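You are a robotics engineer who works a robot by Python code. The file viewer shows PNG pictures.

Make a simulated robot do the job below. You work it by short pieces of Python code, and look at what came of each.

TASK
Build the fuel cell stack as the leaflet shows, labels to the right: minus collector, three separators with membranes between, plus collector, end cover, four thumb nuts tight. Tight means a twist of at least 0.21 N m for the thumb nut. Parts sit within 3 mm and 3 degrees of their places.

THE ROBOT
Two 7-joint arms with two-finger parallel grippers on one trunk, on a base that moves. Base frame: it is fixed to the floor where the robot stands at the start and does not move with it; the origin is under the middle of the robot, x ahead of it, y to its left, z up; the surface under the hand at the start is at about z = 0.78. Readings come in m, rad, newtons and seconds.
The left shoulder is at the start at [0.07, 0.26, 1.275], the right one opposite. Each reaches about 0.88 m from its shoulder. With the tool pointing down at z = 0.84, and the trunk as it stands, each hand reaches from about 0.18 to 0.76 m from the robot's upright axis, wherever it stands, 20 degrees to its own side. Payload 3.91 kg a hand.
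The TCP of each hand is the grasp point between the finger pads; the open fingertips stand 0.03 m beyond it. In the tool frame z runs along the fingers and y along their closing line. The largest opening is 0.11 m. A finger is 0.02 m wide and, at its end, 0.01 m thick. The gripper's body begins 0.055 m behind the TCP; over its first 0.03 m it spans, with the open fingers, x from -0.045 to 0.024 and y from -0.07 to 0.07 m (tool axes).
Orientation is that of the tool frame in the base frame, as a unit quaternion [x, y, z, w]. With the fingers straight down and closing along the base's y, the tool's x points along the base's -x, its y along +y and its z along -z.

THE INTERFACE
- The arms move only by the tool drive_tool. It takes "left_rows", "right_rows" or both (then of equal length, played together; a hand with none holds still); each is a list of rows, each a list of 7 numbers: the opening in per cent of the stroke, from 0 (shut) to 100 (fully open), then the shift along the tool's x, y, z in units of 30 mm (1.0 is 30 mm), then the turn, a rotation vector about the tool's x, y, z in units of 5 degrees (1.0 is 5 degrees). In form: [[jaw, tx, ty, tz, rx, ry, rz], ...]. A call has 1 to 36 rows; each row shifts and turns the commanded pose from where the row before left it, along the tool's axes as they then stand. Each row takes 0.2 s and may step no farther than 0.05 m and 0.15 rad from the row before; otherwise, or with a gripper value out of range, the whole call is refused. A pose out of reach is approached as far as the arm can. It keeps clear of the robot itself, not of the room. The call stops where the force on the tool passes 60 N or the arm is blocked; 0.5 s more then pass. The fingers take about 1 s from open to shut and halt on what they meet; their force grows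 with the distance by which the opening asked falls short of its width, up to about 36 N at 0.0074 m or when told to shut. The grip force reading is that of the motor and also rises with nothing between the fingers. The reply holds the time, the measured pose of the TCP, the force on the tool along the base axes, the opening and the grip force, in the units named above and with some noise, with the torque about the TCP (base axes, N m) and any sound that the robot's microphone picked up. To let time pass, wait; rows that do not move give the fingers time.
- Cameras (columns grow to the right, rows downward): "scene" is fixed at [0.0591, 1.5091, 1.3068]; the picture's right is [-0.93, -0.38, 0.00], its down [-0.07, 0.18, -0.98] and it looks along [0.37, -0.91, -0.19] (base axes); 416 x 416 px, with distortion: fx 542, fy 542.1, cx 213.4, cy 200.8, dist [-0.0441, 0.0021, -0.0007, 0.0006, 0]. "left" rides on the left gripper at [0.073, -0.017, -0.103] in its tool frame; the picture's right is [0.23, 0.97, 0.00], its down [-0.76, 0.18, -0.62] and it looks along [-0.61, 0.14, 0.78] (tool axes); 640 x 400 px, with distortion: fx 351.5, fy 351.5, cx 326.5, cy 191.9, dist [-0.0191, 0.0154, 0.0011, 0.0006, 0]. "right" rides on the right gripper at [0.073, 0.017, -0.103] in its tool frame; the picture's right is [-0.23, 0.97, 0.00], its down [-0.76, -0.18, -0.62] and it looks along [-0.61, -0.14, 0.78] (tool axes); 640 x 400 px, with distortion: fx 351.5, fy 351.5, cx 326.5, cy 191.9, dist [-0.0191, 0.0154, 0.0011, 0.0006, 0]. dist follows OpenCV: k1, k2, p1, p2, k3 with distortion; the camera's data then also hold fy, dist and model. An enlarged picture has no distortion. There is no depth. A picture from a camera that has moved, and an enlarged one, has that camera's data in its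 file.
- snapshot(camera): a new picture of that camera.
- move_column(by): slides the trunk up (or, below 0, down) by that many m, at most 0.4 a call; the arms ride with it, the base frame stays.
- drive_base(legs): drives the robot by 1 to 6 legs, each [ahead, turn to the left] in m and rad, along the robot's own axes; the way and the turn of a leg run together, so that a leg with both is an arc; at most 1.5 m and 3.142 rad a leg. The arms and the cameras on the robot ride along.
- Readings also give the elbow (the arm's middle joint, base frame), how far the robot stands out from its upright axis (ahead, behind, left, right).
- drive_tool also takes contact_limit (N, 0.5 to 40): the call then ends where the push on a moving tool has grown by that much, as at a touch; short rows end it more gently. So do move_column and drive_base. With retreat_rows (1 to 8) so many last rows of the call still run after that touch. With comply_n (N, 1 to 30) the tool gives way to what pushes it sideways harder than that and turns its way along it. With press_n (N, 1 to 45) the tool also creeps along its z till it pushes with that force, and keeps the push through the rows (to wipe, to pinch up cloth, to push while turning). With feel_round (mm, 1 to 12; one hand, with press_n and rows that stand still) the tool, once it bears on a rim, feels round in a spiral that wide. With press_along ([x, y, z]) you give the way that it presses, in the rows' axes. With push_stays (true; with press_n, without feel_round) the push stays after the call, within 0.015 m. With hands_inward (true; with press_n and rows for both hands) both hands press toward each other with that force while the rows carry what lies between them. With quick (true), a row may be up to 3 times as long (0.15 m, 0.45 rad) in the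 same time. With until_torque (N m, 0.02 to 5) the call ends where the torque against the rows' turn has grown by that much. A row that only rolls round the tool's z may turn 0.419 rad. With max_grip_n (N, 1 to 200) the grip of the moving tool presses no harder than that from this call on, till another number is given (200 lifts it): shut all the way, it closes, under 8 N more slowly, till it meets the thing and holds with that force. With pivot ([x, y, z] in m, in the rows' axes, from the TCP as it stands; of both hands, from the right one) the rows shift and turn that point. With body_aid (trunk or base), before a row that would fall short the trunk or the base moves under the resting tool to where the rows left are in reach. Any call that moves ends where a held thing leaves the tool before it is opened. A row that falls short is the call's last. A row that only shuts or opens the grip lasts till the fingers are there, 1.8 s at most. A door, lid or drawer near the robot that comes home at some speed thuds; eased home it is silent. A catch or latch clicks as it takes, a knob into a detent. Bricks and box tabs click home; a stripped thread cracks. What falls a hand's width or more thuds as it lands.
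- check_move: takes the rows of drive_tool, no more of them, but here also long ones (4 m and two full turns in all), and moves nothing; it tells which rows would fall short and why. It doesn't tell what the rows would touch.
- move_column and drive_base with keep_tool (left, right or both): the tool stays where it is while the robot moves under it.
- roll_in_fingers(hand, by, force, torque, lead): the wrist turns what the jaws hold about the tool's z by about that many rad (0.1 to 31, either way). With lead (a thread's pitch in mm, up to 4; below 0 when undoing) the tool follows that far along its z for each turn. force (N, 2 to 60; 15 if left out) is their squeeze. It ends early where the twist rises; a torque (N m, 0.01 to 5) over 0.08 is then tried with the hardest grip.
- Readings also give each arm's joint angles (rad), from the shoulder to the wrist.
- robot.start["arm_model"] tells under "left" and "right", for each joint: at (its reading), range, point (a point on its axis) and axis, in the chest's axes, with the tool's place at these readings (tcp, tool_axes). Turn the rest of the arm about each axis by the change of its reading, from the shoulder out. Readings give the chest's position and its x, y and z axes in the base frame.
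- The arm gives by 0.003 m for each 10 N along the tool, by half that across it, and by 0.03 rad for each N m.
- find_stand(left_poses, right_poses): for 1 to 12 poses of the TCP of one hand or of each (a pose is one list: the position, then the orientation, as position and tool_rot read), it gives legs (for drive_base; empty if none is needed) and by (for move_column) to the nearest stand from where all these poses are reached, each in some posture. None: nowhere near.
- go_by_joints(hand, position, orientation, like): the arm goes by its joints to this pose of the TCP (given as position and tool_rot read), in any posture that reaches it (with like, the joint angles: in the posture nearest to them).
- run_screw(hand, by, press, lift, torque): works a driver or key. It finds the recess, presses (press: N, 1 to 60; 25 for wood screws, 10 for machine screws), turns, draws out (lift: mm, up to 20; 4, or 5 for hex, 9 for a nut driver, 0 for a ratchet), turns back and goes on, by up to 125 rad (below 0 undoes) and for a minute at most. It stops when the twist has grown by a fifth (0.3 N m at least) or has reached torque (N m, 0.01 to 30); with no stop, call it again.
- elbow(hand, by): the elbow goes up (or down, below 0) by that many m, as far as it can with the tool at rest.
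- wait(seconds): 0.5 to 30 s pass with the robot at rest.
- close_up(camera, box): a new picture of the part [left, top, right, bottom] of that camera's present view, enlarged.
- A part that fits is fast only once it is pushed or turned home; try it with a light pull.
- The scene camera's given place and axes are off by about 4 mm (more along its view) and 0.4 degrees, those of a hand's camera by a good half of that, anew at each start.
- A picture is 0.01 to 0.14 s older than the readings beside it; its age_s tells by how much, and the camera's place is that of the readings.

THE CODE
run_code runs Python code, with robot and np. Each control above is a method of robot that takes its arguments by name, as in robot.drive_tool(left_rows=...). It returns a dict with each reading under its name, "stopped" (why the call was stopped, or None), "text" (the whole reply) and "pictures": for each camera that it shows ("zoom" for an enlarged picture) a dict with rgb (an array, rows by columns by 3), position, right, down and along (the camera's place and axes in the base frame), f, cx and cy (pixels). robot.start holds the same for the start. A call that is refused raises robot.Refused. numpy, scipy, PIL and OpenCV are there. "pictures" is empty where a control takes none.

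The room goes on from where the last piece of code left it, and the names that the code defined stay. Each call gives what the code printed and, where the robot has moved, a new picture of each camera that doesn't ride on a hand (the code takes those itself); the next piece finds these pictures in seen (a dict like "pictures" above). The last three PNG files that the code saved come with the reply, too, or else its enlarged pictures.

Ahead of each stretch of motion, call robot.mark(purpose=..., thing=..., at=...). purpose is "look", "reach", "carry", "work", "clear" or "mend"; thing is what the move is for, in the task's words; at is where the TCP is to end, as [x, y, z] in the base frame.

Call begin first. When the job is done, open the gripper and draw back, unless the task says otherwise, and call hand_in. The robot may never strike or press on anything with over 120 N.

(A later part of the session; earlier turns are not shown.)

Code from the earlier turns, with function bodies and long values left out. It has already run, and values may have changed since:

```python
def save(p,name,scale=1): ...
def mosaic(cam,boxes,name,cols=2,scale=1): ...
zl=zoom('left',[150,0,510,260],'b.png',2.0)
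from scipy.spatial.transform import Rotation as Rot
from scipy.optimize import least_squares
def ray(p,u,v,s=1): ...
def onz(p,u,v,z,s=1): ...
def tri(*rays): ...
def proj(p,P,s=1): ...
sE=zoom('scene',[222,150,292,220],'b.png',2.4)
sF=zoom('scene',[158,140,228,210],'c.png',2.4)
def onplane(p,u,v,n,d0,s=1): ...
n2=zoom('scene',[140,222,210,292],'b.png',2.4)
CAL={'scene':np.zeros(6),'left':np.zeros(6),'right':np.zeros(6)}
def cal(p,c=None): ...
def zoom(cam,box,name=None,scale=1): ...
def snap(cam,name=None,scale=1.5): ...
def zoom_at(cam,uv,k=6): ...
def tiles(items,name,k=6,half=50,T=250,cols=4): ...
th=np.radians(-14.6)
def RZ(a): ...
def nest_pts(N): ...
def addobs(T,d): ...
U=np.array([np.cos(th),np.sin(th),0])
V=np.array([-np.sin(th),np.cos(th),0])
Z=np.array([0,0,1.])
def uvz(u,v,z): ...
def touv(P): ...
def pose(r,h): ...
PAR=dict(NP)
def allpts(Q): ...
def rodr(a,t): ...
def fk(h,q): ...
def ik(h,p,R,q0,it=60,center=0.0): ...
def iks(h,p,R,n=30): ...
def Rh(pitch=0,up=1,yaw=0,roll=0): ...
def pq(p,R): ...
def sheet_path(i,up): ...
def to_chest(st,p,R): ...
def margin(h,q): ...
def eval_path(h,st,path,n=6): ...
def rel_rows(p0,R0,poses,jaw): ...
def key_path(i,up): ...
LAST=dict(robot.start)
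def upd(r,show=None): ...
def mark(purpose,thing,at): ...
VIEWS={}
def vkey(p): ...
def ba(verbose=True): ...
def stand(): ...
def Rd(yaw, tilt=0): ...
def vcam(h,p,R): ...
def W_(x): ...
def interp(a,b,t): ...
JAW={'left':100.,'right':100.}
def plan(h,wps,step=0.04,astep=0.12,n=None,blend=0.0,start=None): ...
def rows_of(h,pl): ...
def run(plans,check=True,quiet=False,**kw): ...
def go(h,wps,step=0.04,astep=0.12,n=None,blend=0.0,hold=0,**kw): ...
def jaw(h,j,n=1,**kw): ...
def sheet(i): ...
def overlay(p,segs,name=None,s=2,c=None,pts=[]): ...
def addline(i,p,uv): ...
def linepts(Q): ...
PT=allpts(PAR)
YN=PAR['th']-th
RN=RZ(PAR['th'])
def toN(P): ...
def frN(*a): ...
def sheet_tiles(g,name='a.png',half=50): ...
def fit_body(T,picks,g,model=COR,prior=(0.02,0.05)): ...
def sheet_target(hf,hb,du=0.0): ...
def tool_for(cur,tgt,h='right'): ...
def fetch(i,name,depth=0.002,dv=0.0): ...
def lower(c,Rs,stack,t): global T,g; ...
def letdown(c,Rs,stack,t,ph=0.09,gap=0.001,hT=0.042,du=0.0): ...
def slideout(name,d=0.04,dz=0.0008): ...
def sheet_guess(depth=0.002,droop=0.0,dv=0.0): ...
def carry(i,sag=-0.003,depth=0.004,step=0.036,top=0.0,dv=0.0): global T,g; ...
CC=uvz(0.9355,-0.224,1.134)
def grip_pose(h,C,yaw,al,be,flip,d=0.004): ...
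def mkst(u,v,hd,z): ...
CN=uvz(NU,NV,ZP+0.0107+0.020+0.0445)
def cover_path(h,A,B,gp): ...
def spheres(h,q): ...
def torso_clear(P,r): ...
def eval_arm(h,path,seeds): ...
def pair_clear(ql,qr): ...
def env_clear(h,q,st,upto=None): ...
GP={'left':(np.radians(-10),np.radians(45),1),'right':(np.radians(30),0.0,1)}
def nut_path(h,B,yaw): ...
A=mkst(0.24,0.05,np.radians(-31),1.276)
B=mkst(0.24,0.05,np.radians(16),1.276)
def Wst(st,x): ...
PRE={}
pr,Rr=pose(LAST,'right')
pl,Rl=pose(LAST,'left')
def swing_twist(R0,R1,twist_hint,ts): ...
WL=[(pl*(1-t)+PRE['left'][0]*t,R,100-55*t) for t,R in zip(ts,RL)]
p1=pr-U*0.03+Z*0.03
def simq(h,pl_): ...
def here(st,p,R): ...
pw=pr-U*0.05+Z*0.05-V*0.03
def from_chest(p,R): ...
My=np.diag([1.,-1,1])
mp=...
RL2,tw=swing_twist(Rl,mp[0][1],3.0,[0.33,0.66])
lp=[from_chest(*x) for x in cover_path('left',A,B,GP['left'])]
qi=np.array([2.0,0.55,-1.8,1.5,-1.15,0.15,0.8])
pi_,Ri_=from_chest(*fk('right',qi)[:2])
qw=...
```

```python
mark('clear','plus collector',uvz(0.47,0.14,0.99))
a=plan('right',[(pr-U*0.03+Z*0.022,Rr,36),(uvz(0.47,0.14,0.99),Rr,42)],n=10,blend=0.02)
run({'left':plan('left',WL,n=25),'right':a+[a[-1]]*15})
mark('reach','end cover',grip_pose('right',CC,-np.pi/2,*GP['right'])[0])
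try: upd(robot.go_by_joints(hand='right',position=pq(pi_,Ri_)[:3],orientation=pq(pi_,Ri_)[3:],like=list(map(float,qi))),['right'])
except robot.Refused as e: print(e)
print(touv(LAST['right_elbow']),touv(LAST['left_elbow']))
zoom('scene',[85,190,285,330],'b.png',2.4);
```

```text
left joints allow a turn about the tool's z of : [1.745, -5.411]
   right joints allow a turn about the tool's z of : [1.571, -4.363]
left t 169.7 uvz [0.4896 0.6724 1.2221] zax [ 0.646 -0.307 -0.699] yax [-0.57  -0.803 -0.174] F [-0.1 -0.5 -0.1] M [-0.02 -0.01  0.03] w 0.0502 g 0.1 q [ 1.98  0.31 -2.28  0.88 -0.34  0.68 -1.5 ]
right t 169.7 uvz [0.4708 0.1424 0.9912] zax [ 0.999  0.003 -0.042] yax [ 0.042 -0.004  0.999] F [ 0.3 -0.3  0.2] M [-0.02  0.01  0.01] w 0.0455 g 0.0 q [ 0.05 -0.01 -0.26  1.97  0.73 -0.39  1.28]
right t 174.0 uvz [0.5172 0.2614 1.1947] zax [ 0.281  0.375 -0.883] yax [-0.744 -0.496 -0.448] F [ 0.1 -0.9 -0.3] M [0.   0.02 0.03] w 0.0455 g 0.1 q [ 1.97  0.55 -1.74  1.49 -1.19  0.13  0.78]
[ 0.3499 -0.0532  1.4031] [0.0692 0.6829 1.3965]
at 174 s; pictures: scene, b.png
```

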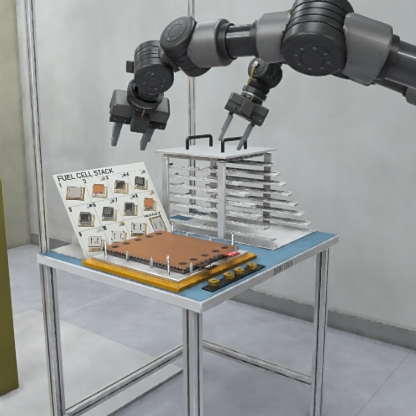

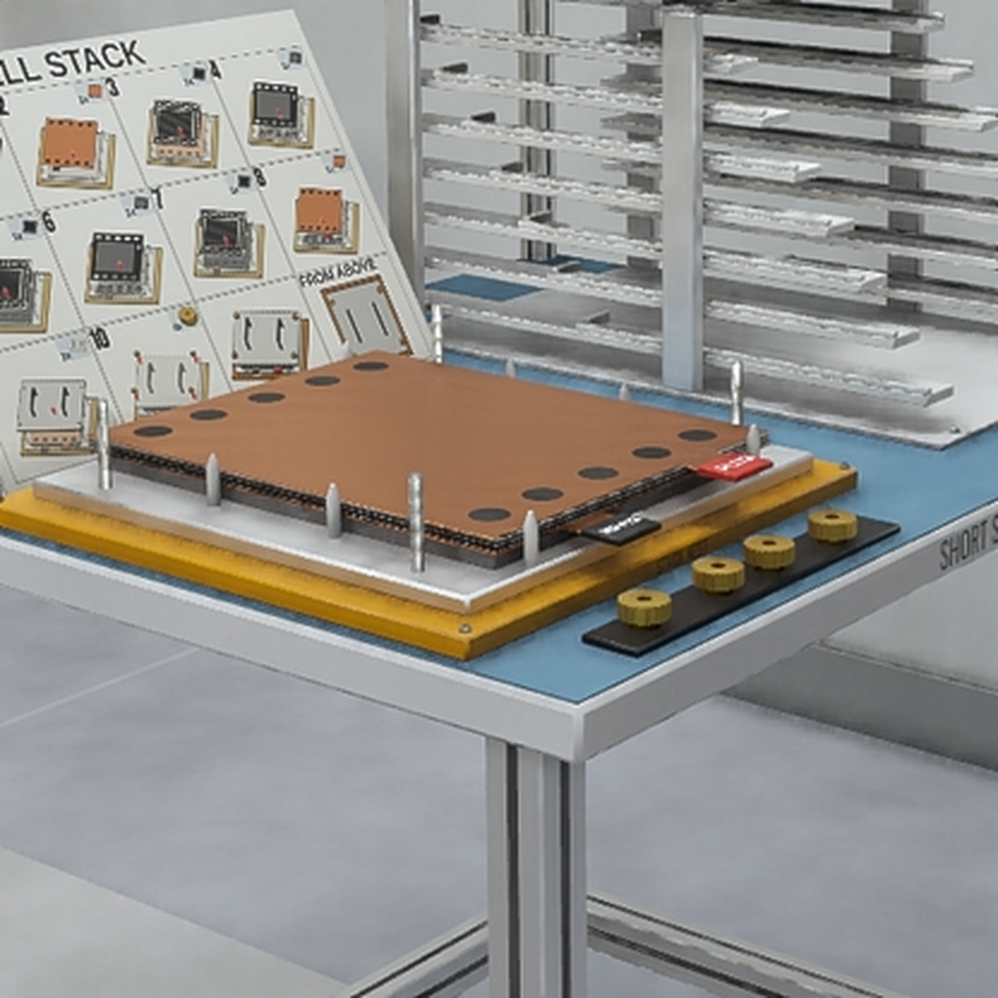

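```python
s_=stand();d=np.array(A[:2])-s_[:2];ch=np.arctan2(d[1],d[0]);half=A[2]-ch
legs=[[0,float(ch-half-s_[2])],[float(np.linalg.norm(d)*half/np.sin(half)),float(2*half)]];print(legs)
mark('reach','end cover',grip_pose('left',CC,-np.pi/2,*GP['left'])[0])
upd(robot.drive_base(legs=legs),['left','right']);print(touv([stand()[0],stand()[1],0]),np.degrees(stand()[2]-th))
lA=snap('left','a.png');rA=snap('right','b.png')
```

```text
[[0, -0.5263222074520476], [0.44239233054462224, -0.4231552450529352]]
left t 179.1 uvz [ 1.023  -0.2158  1.2211] zax [ 0.116 -0.707 -0.698] yax [-0.985  0.009 -0.174] F [-0.9 -0.4 -0.4] M [ 0.02  0.01 -0.02] w 0.0502 g 0.1 q [ 1.96  0.31 -2.22  0.85 -0.41  0.68 -1.56]
right t 179.1 uvz [ 0.7043 -0.4769  1.1944] zax [ 0.467 -0.012 -0.884] yax [-0.836  0.32  -0.445] F [ 0.1 -0.5 -0.1] M [ 0.02 -0.   -0.01] w 0.0455 g 0.0 q [ 1.97  0.55 -1.74  1.49 -1.19  0.13  0.78]
[0.2461 0.0476 0.    ] -31.254855554676137
at 179 s; pictures: scene, a.png, b.png
```

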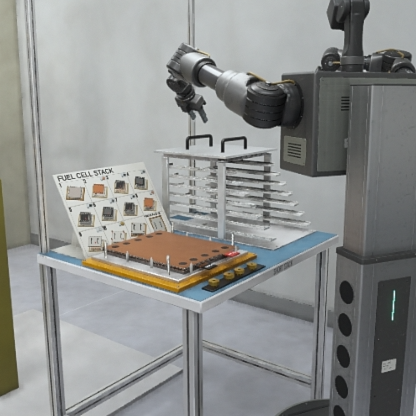

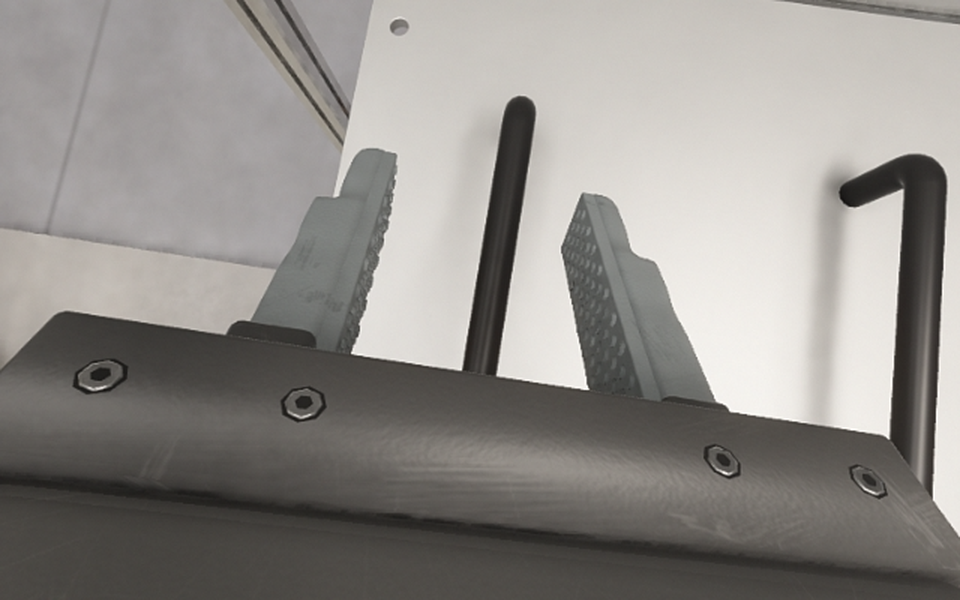

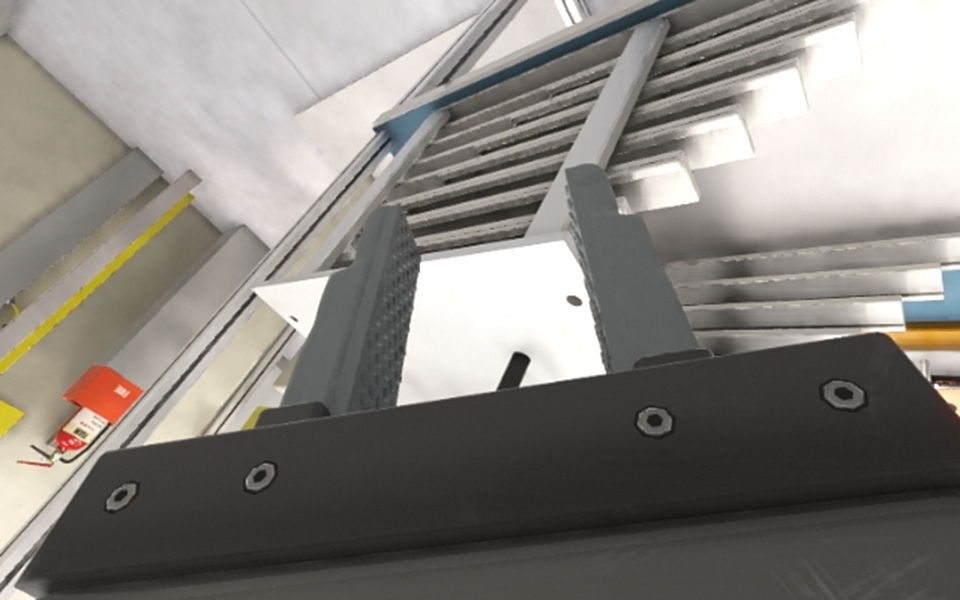

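```python
def cover_model(a=0.175,b=0.172):
    m={}
    for fn,fs in (('F',-1),('B',1)):
        for ln,ls in (('L',1),('R',-1)):
            m['h'+fn+ln]=np.array([fs*0.13,ls*0.156,0]);m['c'+fn+ln]=np.array([fs*a,ls*b,0])
    return m
CM=cover_model();gc=(uvz(0.9355,-0.224,1.0896),RZ(th-np.pi/2-0.004))
it=[(k+':s','scene',gc[0]+gc[1]@CM[k]) for k in CM]+[(k+':r','right',gc[0]+gc[1]@CM[k]) for k in ('hBR','hBL','cBL')]+[('hBL:l','left',gc[0]+gc[1]@CM['hBL'])]
TC=tiles(it,'a.png',half=60)
for uv in [(520,112),(482,372)]: print('far bar',touv(onz(cal(lA),*uv,1.134,1.5)))
for uv in [(924,200),(913,440)]: print('near bar',touv(onz(cal(lA),*uv,1.134,1.5)))
print('near foot',touv(onz(cal(lA),852,193,1.0896,1.5)),touv(onz(cal(rA),521,358,1.0896,1.5)))
```

```text
far bar [ 1.0217 -0.2986  1.134 ]
far bar [ 1.0213 -0.1889  1.134 ]
near bar [ 0.8517 -0.2851  1.134 ]
near bar [ 0.8518 -0.1879  1.134 ]
near foot [ 0.8524 -0.3023  1.0896] [ 0.8498 -0.304   1.0896]
at 179 s; pictures: a.png
```

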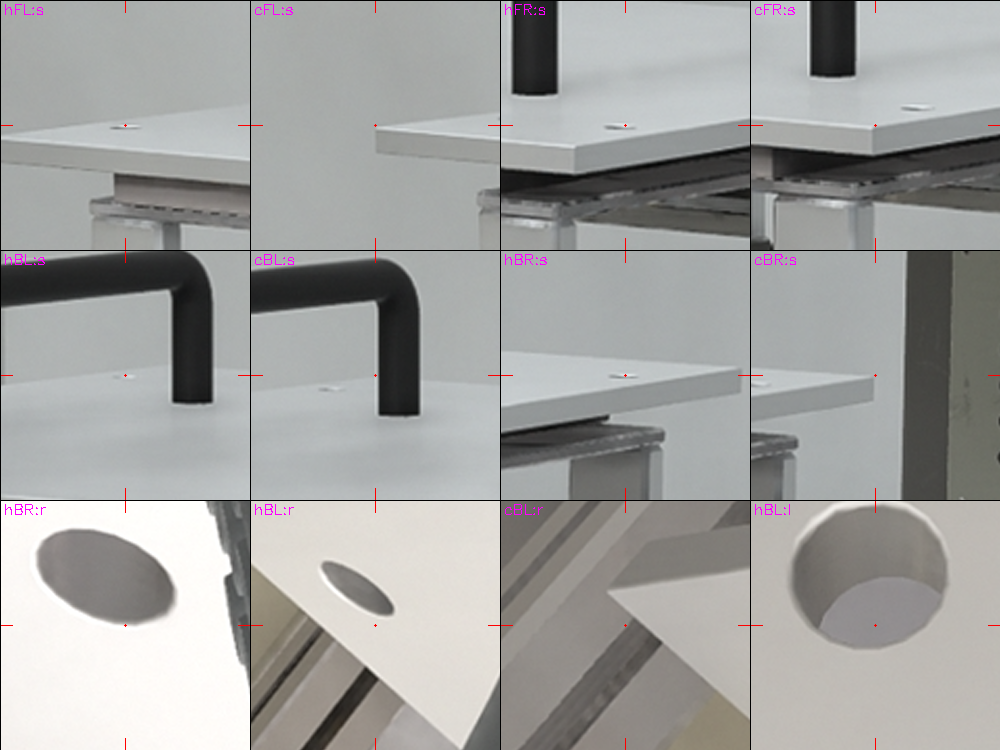

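```python
pk={'hFL:s':(125,127),'cFL:s':(376,128),'hFR:s':(619,127),'cFR:s':(872,128),'hBL:s':(124,377),'hBR:s':(623,376),'cBR:s':(873,377),'hBR:r':(104,577),'hBL:r':(357,588),'cBL:r':(607,592),'hBL:l':(868,576)}
def resc(x):
    m=cover_model(x[4],x[5]);c=gc[0]+x[:3];R=RZ(x[3])@gc[1];r=[]
    for k,uv in pk.items():
        p=TC[k];P=c+R@m[k.split(':')[0]];q=cal(p,CAL[p['cam']]+{'left':x[6:12],'right':x[12:18],'scene':0}[p['cam']])
        r+=list((proj(q,P)[0]-uv)/p['f']*((P-q['position'])@q['along'])/0.00025)
    return np.r_[r,x[6:9]/0.0008,x[9:12]/0.002,x[12:15]/0.0008,x[15:18]/0.002]
x=least_squares(resc,np.r_[0,0,0,0,0.175,0.172,np.zeros(12)],x_scale=0.001).x;print(touv(gc[0]+x[:3]),x[3:6],resc(x)[:22].round(1))
CM=cover_model(x[4],x[5]);gc=(gc[0]+x[:3],RZ(x[3])@gc[1]);CC=gc[0]+Z*0.0445;YC=-np.pi/2-0.004+x[3]
q=cal(TC['hBL:l']);print('hole dia',np.linalg.norm(onz(q,790,576,gc[0][2])-onz(q,948,576,gc[0][2])))
def grip_pose(h,C,yaw,al,be,flip,d=0.004):
    s=1 if h=='left' else -1;Rc=RZ(th+yaw)
    R=Rc@Rot.from_euler('x',-s*al).as_matrix()@Rot.from_euler('y',-be).as_matrix()@np.diag([-1.,1,-1])@RZ(np.pi*flip)
    return C+Rc@[0,s*0.085,0]-R[:,2]*d,R
G={h:grip_pose(h,CC,YC,*GP[h]) for h in GP}
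pr,Rr=pose(LAST,'right');pl,Rl=pose(LAST,'left')
PL={'right':plan('right',[(G['right'][0]-G['right'][1][:,2]*0.085,G['right'][1],36),(G['right'][0],G['right'][1],34)],n=14,blend=0.035),
    'left':plan('left',[(G['left'][0]+Z*0.05,G['left'][1],38),(G['left'][0],G['left'][1],34)],n=14,blend=0.02)}
print([touv(x[0]).round(3).tolist() for x in PL['right']])
print(robot.check_move(**{h+'_rows':rows_of(h,PL[h]) for h in PL})['text'])
```

```text
[ 0.938  -0.2265  1.0886] [-0.0033  0.1745  0.1723] [-0.6 -0.1 -1.1 -1.6  1.7  0.3 -0.1 -0.9  2.1  0.  -0.7  1.7 -0.6  0.7 -0.6  0.2 -0.3  0.4  0.6 -0.3 -0.2  0.2]
hole dia 0.010108897210285198
[[0.709, -0.467, 1.195], [0.717, -0.446, 1.196], [0.728, -0.42, 1.198], [0.739, -0.394, 1.2], [0.749, -0.369, 1.201], [0.76, -0.343, 1.203], [0.771, -0.317, 1.204], [0.781, -0.291, 1.206], [0.792, -0.266, 1.208], [0.804, -0.241, 1.206], [0.82, -0.227, 1.189], [0.834, -0.226, 1.166], [0.845, -0.226, 1.146], [0.851, -0.226, 1.137]]
every row is in reach
at 179 s; pictures: scene
```

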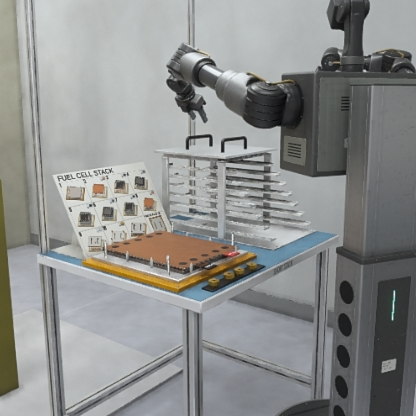

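```python
G={h:grip_pose(h,CC-U*0.0017,YC,*GP[h]) for h in GP}
PL={'right':plan('right',[(G['right'][0]-G['right'][1][:,2]*0.085,G['right'][1],36),(G['right'][0],G['right'][1],32)],n=14,blend=0.035),
    'left':plan('left',[(G['left'][0]+Z*0.05,G['left'][1],38),(G['left'][0],G['left'][1],32)],n=14,blend=0.02)}
run(PL)
lA=snap('left','a.png');rA=snap('right','b.png');zoom('scene',[170,95,270,175],'c.png',2.4);
```

```text
left joints allow a turn about the tool's z of : [1.745, -6.109]
   right joints allow a turn about the tool's z of : [2.443, -4.363]
right t 182.4 uvz [ 0.8508 -0.2262  1.1373] zax [ 0.502 -0.005 -0.865] yax [-0.865  0.001 -0.502] F [ 0.  0. -1.] M [ 0.01 -0.01 -0.02] w 0.0353 g 0.1 q [ 1.87 -0.1  -1.8   1.15 -1.06  0.02  0.77]
left t 182.4 uvz [ 1.0213 -0.2246  1.1363] zax [ 0.116 -0.707 -0.698] yax [-0.985  0.009 -0.174] F [-0.5 -0.3  0.5] M [-0.01 -0.    0.02] w 0.0359 g 0.0 q [ 1.82  0.32 -2.21  0.88 -0.33  0.56 -1.59]
at 182 s; pictures: scene, a.png, b.png, c.png
```

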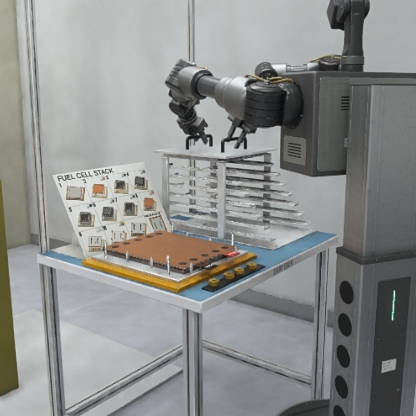

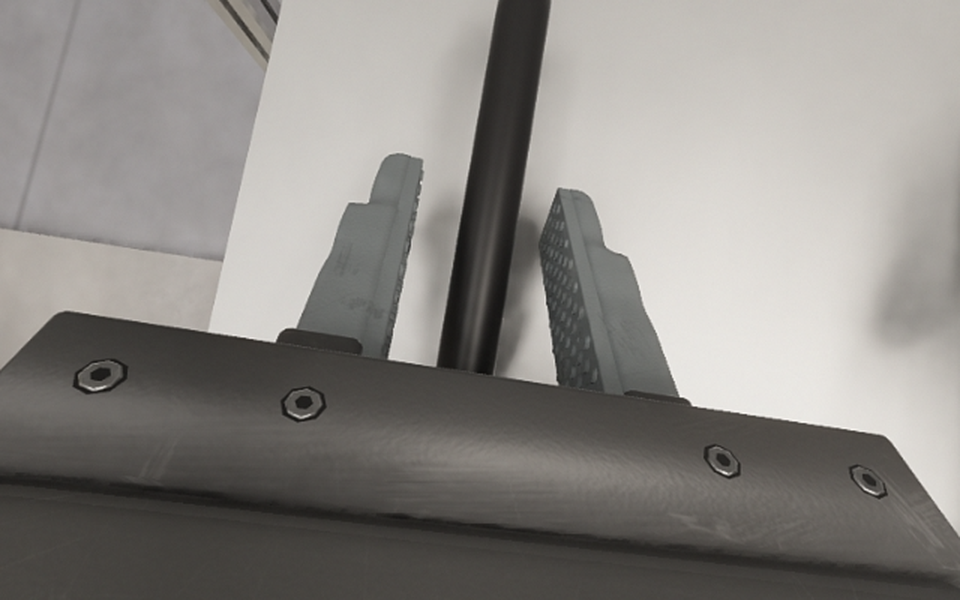

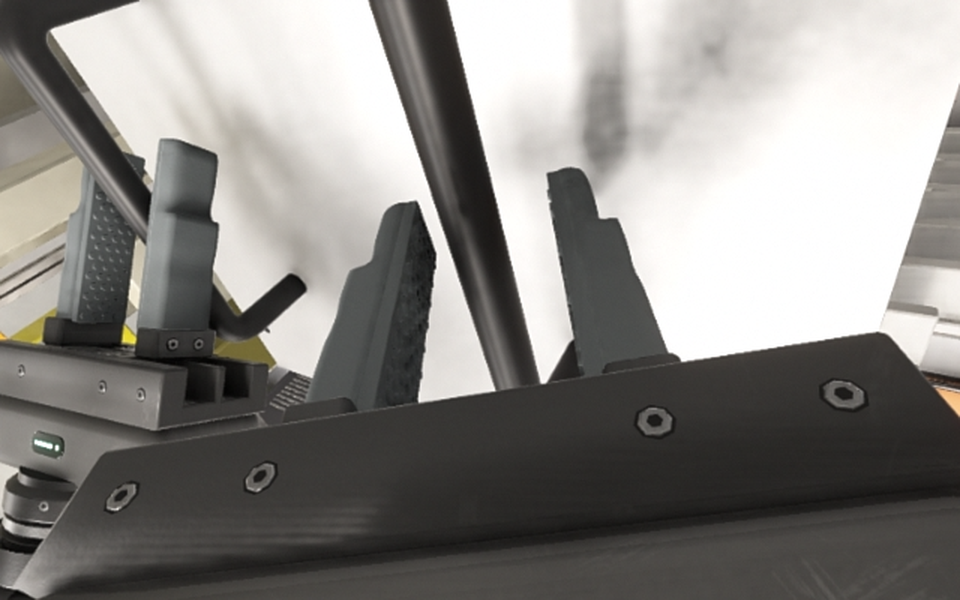

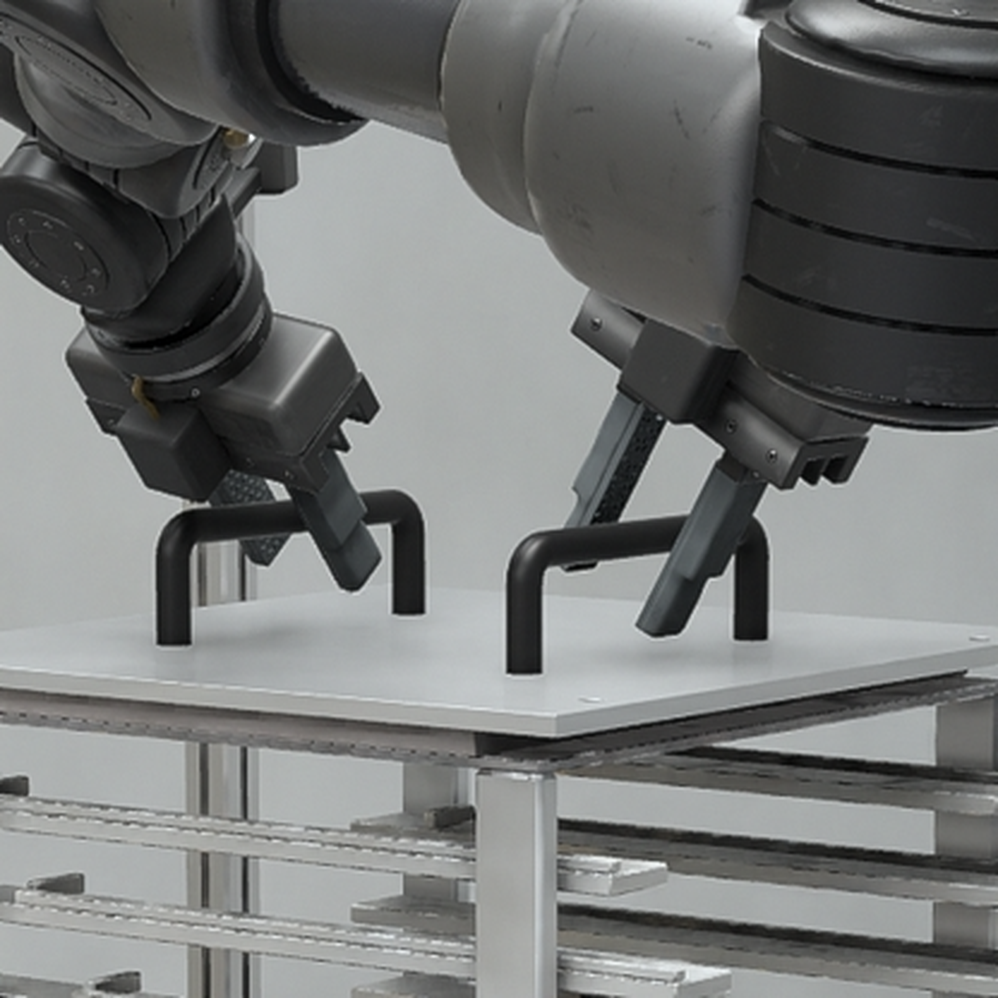

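```python
def both_plan(C0,wps,n=None,step=0.025,astep=0.07,blend=0.0,jaws=0):
    """rigid motion of both hands; wps: (C, Rdelta) with C the moved point that is now at C0"""
    j=JAW['left'];pl_=plan('left',wps,step,astep,n,blend,start=(C0,np.eye(3)));out={}
    for h in ('left','right'):
        p,R=pose(LAST,h);out[h]=[(C+D@(p-C0),D@R,jaws) for C,D,_ in pl_]
    return out
A=stand();DH=np.radians(16)+th-A[2];B=(A[0],A[1],A[2]+DH,A[3]);O=np.array([A[0],A[1],0])
Ca=RZ(-DH)@(CN-O)+O;Ca[2]=CC[2]+0.035;DY=YN-DH-YC;print(touv(Ca),np.degrees(DY),np.degrees(DH))
PL=both_plan(CC,[(CC+Z*0.035,np.eye(3)),(Ca,RZ(DY)),(Ca-Z*(Ca[2]-CN[2]),RZ(DY))],n=30)
c_=robot.check_move(**{h+'_rows':rows_of(h,PL[h]) for h in PL})['text'];print(c_);assert 'short' not in c_
upd(robot.drive_tool(left_rows=[[0]*7],right_rows=[[0]*7]),['left','right']);JAW.update(left=0,right=0)
GT={h:pose(LAST,h) for h in GP}
mark('carry','end cover',grip_pose('right',CN,0,*GP['right'])[0])
PL=both_plan(CC,[(CC+Z*0.035,np.eye(3))],n=6);run({h:PL[h]+[PL[h][-1]]*3 for h in PL})
zoom('scene',[150,90,290,190],'c.png',2.4);
```

```text
[ 0.7435 -0.2136  1.1681] 42.95388383696051 47.2427625642088
every row is in reach
   left_mean force : [0.57, 0.5, 0.35]
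   right_mean force : [0.73, 0.58, 0.83]
   left joints allow a turn about the tool's z of : [1.745, -6.109]
   right joints allow a turn about the tool's z of : [2.443, -4.363]
left t 183.6 uvz [ 1.0224 -0.2235  1.1367] zax [ 0.116 -0.707 -0.698] yax [-0.985  0.009 -0.174] F [0.4 1.1 1.6] M [-0.01  0.02 -0.05] w 0.0138 g 36.5 q [ 1.82  0.32 -2.21  0.88 -0.33  0.56 -1.59]
right t 183.6 uvz [ 0.8513 -0.2263  1.1371] zax [ 0.502 -0.007 -0.865] yax [-0.865  0.008 -0.502] F [0.6 0.7 1.4] M [ 0.12 -0.01 -0.14] w 0.0139 g 35.9 q [ 1.87 -0.1  -1.8   1.15 -1.07  0.02  0.78]
   left_mean force : [2.39, 0.81, -18.61]
   right_mean force : [-2.44, -1.12, -16.76]
   left joints allow a turn about the tool's z of : [1.745, -5.585]
   right joints allow a turn about the tool's z of : [2.443, -4.363]
left t 185.5 uvz [ 1.0249 -0.225   1.1658] zax [ 0.114 -0.705 -0.7  ] yax [-0.985  0.01  -0.17 ] F [  2.7   1.6 -19. ] M [-0.05 -0.05 -0.05] w 0.0138 g 36.1 q [ 1.88  0.32 -2.21  0.88 -0.37  0.6  -1.58]
right t 185.5 uvz [ 0.8546 -0.2267  1.1703] zax [ 0.496 -0.005 -0.868] yax [-0.868  0.009 -0.496] F [ -2.4  -0.5 -16.5] M [ 0.07 -0.08 -0.2 ] w 0.0139 g 36.4 q [ 1.93 -0.1  -1.77  1.12 -1.11  0.07  0.77]
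at 186 s; pictures: scene, c.png
```

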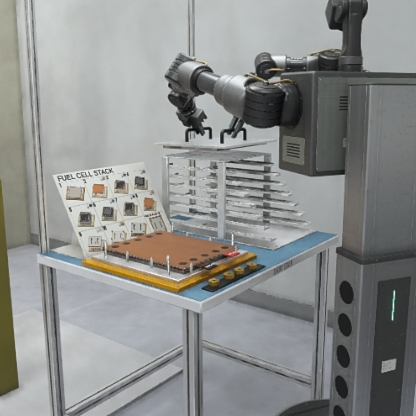

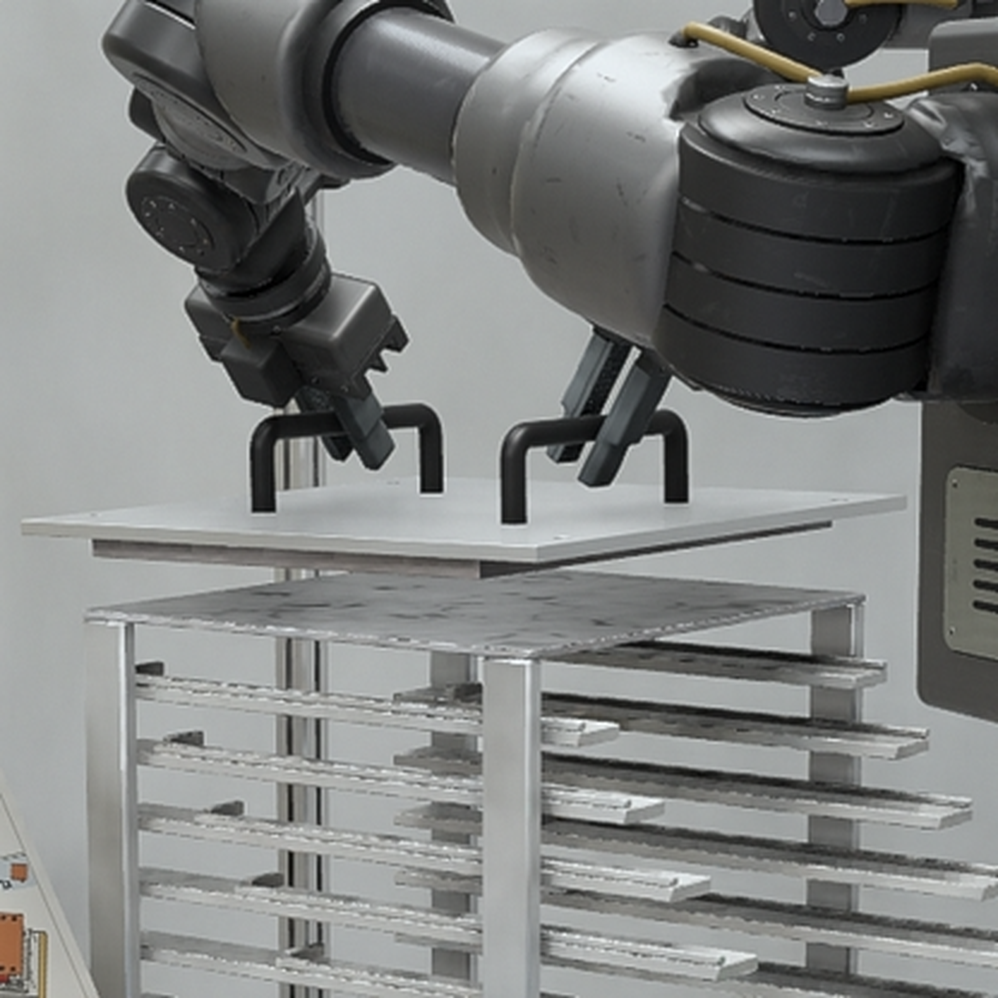

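```python
run(both_plan(CC+Z*0.035,[(Ca,RZ(DY))],step=0.022,astep=0.07))
upd(robot.drive_base(legs=[[0,float(DH)]]),['left','right']);print(touv([stand()[0],stand()[1],0]),np.degrees(stand()[2]-th))
print(touv(LAST['right_elbow']),touv(LAST['left_elbow']))
def cover_guess():
    cs=[];Rs_=[]
    for h in GP:
        p,R=pose(LAST,h);D=R@GT[h][1].T;cs.append(p+D@(gc[0]-U*0.0017-GT[h][0]));Rs_.append(D@gc[1])
    return np.mean(cs,0),Rot.from_matrix(Rs_).mean().as_matrix()
cg=cover_guess();print(toN(cg[0]),Rot.from_matrix(RN.T@cg[1]).as_euler('xyz'))
snap('left','a.png');snap('right','b.png');
```

```text
left joints allow a turn about the tool's z of : [2.793, -3.142]
   right joints allow a turn about the tool's z of : [2.793, -3.491]
left t 188.9 uvz [ 0.8038 -0.1574  1.1697] zax [ 0.562 -0.444 -0.697] yax [-0.729 -0.665 -0.164] F [  3.6   4.5 -18.9] M [0.15 0.12 0.03] w 0.0138 g 36.2 q [ 2.2   0.28 -2.09  2.09 -1.05 -0.43 -0.16]
right t 188.9 uvz [ 0.6797 -0.275   1.169 ] zax [ 0.369  0.334 -0.867] yax [-0.64  -0.586 -0.498] F [ -3.1  -5.1 -17. ] M [-0.01 -0.04 -0.12] w 0.0139 g 35.8 q [ 1.94  0.45 -1.69  1.84 -0.99  0.23  0.25]
left t 191.7 uvz [0.7685 0.3311 1.1687] zax [ 0.705  0.132 -0.697] yax [ 0.019 -0.986 -0.167] F [ -1.1   5.8 -18.3] M [ 0.01  0.15 -0.09] w 0.0138 g 36.7 q [ 2.2   0.28 -2.09  2.09 -1.05 -0.43 -0.17]
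right t 191.7 uvz [0.7744 0.1606 1.1682] zax [-0.01   0.496 -0.868] yax [ 0.016 -0.868 -0.496] F [  2.   -6.  -17.3] M [ 0.05 -0.04 -0.15] w 0.0139 g 35.7 q [ 1.94  0.45 -1.69  1.84 -0.99  0.23  0.25]
[0.2501 0.0468 0.    ] 17.42005971233916
[ 0.7471 -0.2109  1.3965] [0.5045 0.4825 1.4806]
[-0.0017  0.01    0.3015] [-0.0066  0.0005  0.0251]
at 192 s; pictures: scene, a.png, b.png
```

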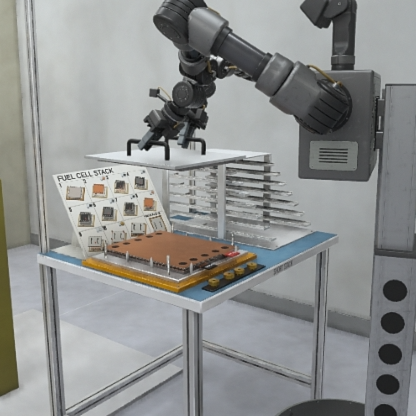

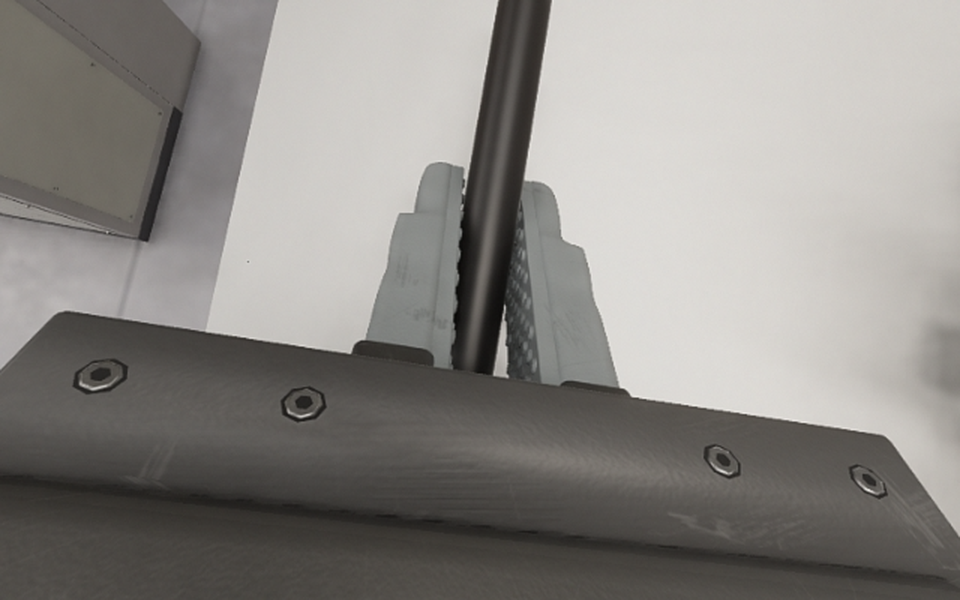

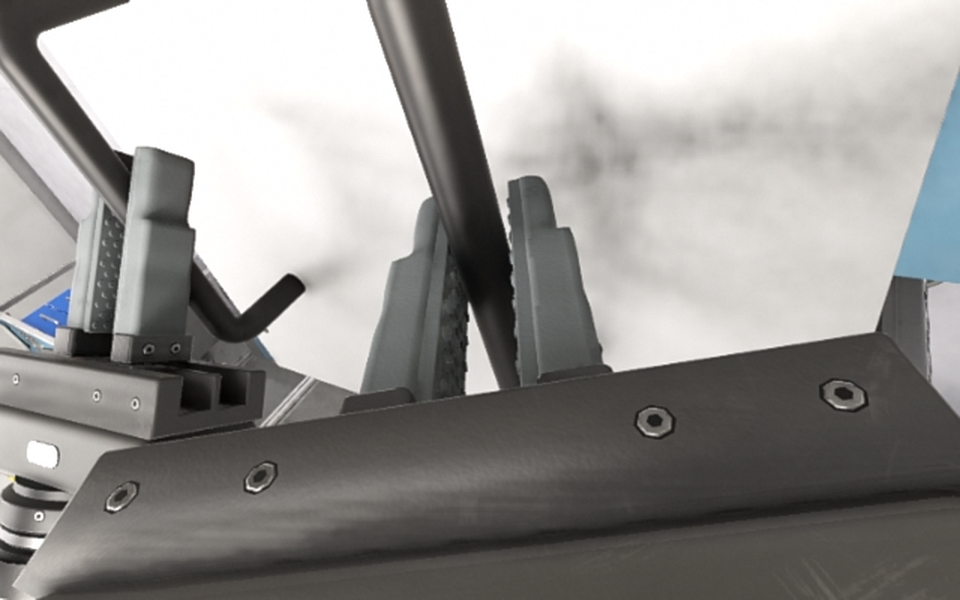

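```python
def cover_move(cur,z,n=None,**kw):
    return both_plan(cur[0],[(frN(0,0,z),RN@cur[1].T)],n=n,**kw)
PL=cover_move(cg,0.031,n=8)
for h in PL:
    for q in simq(h,PL[h])[3:]:
        pts=fk(h,q)[2];print(h,q.round(2),W_(pts[3]),W_(pts[4]),round(env_clear(h,q,stand(),7),3))
print(touv(onz(cal(sF),944,318,1.066,2.4)),touv(onz(cal(sE),702,45,1.069,2.4)))
```

```text
left [ 1.91  0.21 -2.21  2.03 -0.96 -0.74 -0.2 ] [0.57 0.48 1.38] [0.63 0.3  1.24] 0.261
left [ 1.81  0.2  -2.25  1.98 -0.89 -0.81 -0.26] [0.58 0.48 1.35] [0.64 0.3  1.2 ] 0.219
left [ 1.72  0.19 -2.29  1.92 -0.8  -0.88 -0.34] [0.58 0.48 1.31] [0.64 0.31 1.16] 0.177
left [ 1.64  0.18 -2.32  1.86 -0.71 -0.91 -0.42] [0.58 0.47 1.28] [0.64 0.31 1.12] 0.143
left [ 1.61  0.18 -2.34  1.82 -0.66 -0.92 -0.46] [0.58 0.47 1.27] [0.64 0.31 1.11] 0.126
right [ 1.69  0.46 -1.8   1.85 -0.85 -0.01  0.13] [ 0.77 -0.21  1.31] [0.78 0.02 1.26] 0.124
right [ 1.61  0.45 -1.84  1.83 -0.8  -0.07  0.07] [ 0.77 -0.21  1.28] [0.78 0.02 1.22] 0.096
right [ 1.53  0.44 -1.87  1.78 -0.74 -0.12  0.  ] [ 0.77 -0.2   1.25] [0.78 0.02 1.18] 0.076
right [ 1.46  0.44 -1.89  1.73 -0.69 -0.15 -0.06] [ 0.77 -0.2   1.23] [0.78 0.02 1.14] 0.051
right [ 1.43  0.43 -1.91  1.71 -0.66 -0.15 -0.09] [ 0.77 -0.2   1.22] [0.79 0.02 1.13] 0.036
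[ 0.7848 -0.0664  1.066 ] [ 0.7878 -0.3912  1.069 ]
at 192 s; pictures: none, as the robot has not moved
```

```python
run(cover_move(cg,0.11,step=0.026))
cl=env_clear('right',np.array(LAST['right_joint angles']),stand(),7);print('clear',cl,touv(LAST['right_elbow']))
if cl>0.06: run(cover_move(cover_guess(),0.062,step=0.014))
print('clear',env_clear('right',np.array(LAST['right_joint angles']),stand(),7))
def cover_tiles(cg):
    return tiles([(k+':s','scene',cg[0]+cg[1]@CM[k]) for k in CM]+[('stud%s:s'%k,'scene',PT['stud'+k]) for k in ('FL','BL')]+[('pinFL:s','scene',PT['pinFL']),('pinFR:s','scene',PT['pinFR'])],'a.png',half=36)
cg=cover_guess();print(toN(cg[0]),Rot.from_matrix(RN.T@cg[1]).as_euler('xyz'));TC=cover_tiles(cg)
rB=snap('right','b.png');lB=snap('left','c.png')
```

```text
left joints allow a turn about the tool's z of : [2.793, -3.665]
   right joints allow a turn about the tool's z of : [3.142, -3.316]
left t 193.9 uvz [0.7699 0.3236 0.9788] zax [ 0.71   0.119 -0.694] yax [-0.004 -0.985 -0.173] F [ -0.8   3.5 -19.2] M [ 0.13 -0.05 -0.22] w 0.0138 g 36.6 q [ 1.74  0.23 -2.19  1.96 -0.92 -0.86 -0.32]
right t 193.9 uvz [0.7733 0.1511 0.976 ] zax [ 0.005  0.501 -0.866] yax [-0.001 -0.866 -0.501] F [  1.   -3.4 -16.2] M [0.07 0.15 0.1 ] w 0.0139 g 35.9 q [ 1.58  0.46 -1.83  1.83 -0.79 -0.11  0.05]
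clear 0.08784735673464389 [ 0.7692 -0.212   1.2675]
   left joints allow a turn about the tool's z of : [2.793, -6.283]
   right joints allow a turn about the tool's z of : [3.142, -3.142]
left t 195.9 uvz [0.7741 0.3198 0.9319] zax [ 0.706  0.112 -0.699] yax [-0.011 -0.986 -0.168] F [ -0.1   2.5 -17. ] M [-0.17  0.05 -0.12] w 0.0138 g 35.7 q [ 1.61  0.25 -2.18  1.87 -0.81 -0.92 -0.48]
right t 195.9 uvz [0.7753 0.1481 0.9282] zax [ 0.     0.497 -0.868] yax [-0.007 -0.868 -0.497] F [  0.2  -3.7 -18.7] M [-0.1   0.05  0.02] w 0.0139 g 36.0 q [ 1.48  0.45 -1.87  1.76 -0.73 -0.14 -0.04]
clear 0.0651629637299727
[ 0.0012 -0.0018  0.0631] [-0.0055  0.0032 -0.0021]
at 196 s; pictures: scene, a.png, b.png, c.png
```

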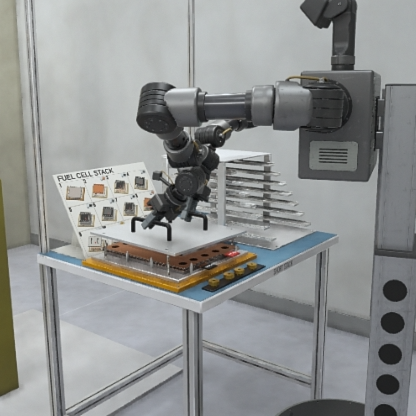

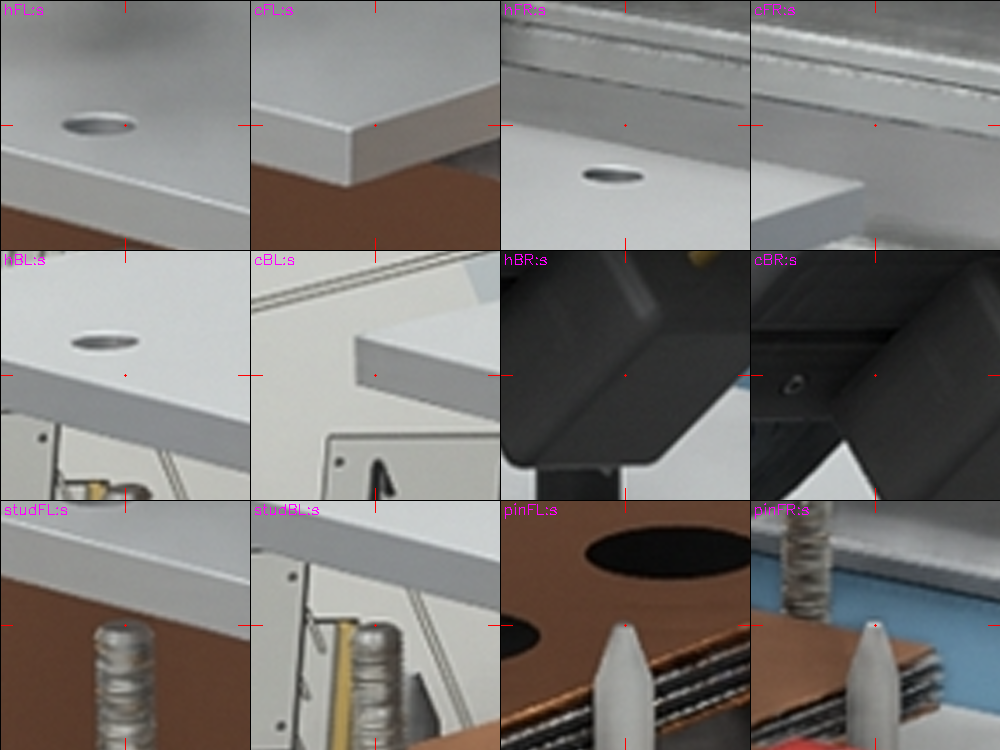

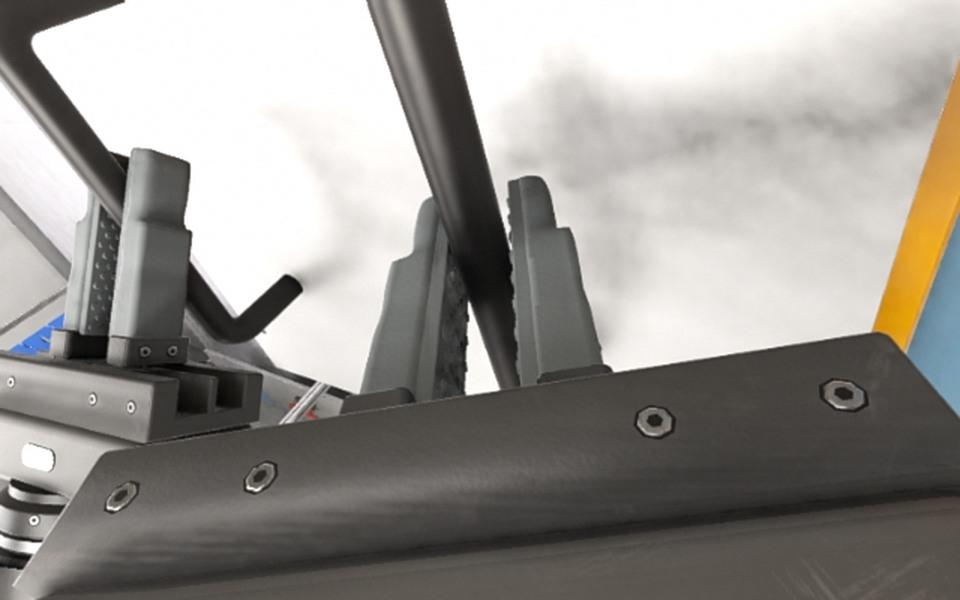

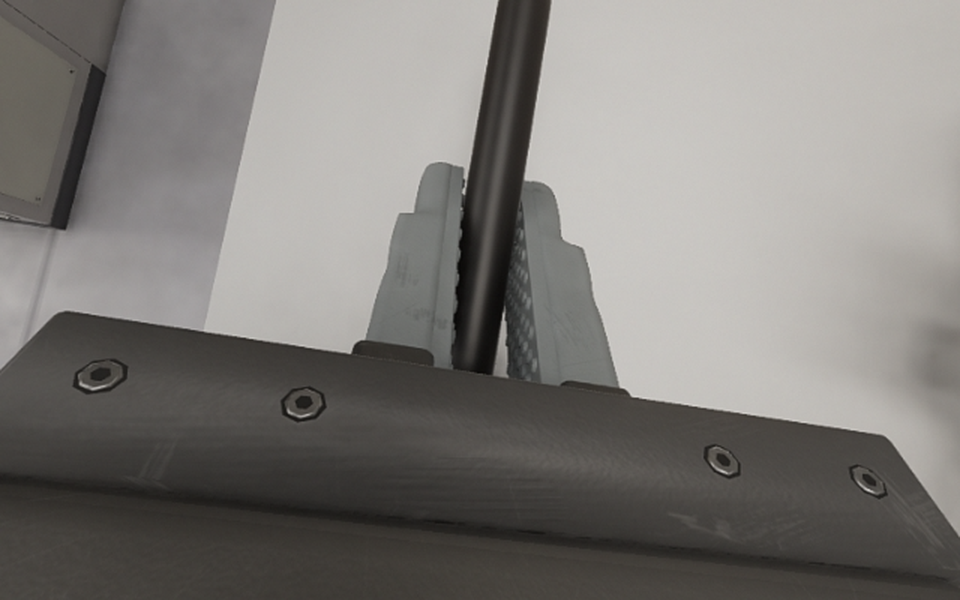

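```python
def vcal(p): return cal(p,CAL[p['cam']]+np.array([PAR[VIEWS[vkey(p)]+str(j)] for j in range(6)]))
yc=tri(ray(vcal(zl),1034,217,2),ray(cal(n2),549,945,2.4));print('yellow FL corner',toN(yc[0]),yc[1]);ZY=yc[0][2]
ye=[toN(onz(vcal(zl),*uv,ZY,2)) for uv in [(223,2),(155,248)]];print(ye)
YY=np.mean([e[1] for e in ye])
GC={h:gc[1].T@(GT[h][0]-(gc[0]-U*0.0017)) for h in GP};print(GC)
ze=zoom('right',[480,100,640,245],'a.png',2)
def fit_cover(T,picks,cg,edge=None):
    def res(x,show=False):
        c=cg[0]+x[:3];R=Rot.from_rotvec(x[3:6]).as_matrix()@cg[1];r=[]
        for k,uv in picks.items():
            p=T[k];P=c+R@CM[k.split(':')[0]];q=cal(p)
            r+=list((proj(q,P)[0]-uv)/p['f']*((P-q['position'])@q['along'])/0.00025)
        for h in GP: r+=list((c+R@GC[h]-pose(LAST,h)[0]-x[6:9])/0.001)
        r+=list(x[6:9]/0.0015)+list(x[9:12]/0.0015)+list(x[12:15]/0.002)
        if edge:
            q=cal(edge[0],CAL['right']+x[9:15])
            for uv in edge[1]: P=onplane(q,*uv,R[:,2],R[:,2]@c,2);r.append(((R.T@(P-c))[1]-CM['cFR'][1])/0.0004)
            for uv in edge[2]: r.append((toN(onz(q,*uv,ZY,2))[1]-YY)/0.0004)
        return np.array(r)
    s=least_squares(res,np.zeros(15),x_scale=0.001);x=s.x;print('res',s.fun.round(1),'sd',np.sqrt(np.diag(np.linalg.inv(s.jac.T@s.jac)))[:6])
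    c=cg[0]+x[:3];R=Rot.from_rotvec(x[3:6]).as_matrix()@cg[1]
    print('centre',toN(c)*1000,Rot.from_matrix(RN.T@R).as_euler('xyz'));print({k:((toN(c+R@CM[k])-CM[k])*1000).round(1).tolist() for k in CM if k[0]=='h'})
    return c,R
pk={'hFL:s':(99,124),'cFL:s':(350,129),'hFR:s':(613,174),'cFR:s':(866,184),'hBL:s':(105,340),'cBL:s':(354,336)}
fit_cover(TC,pk,cg);
```

```text
yellow FL corner [-0.1994  0.1938 -0.0245] [0.1, 0.1]
[array([-0.1049, -0.1929, -0.0245]), array([ 0.0228, -0.1948, -0.0245])]
{'left': array([-0.0036,  0.086 ,  0.0481]), 'right': array([ 0.0004, -0.085 ,  0.0485])}
res [ 0.7  0.4 -0.7 -0.5  0.5  0.5 -1.4 -0.5  0.1  1.1  0.8 -1.1 -0.7  0.4 -0.5  0.4  0.8  0.3 -0.5  1.7 -0.3  0.   0.   0.   0.   0.   0. ] sd [0.0004 0.0007 0.0002 0.0009 0.0008 0.0008]
centre [ 0.5997  2.2502 62.5594] [ 0.02   -0.0147 -0.0069]
{'hFL': [1.7, 3.1, 63.8], 'hFR': [-0.4, 3.2, 57.5], 'hBL': [1.6, 1.3, 67.6], 'hBR': [-0.5, 1.4, 61.3]}
at 196 s; pictures: a.png
```

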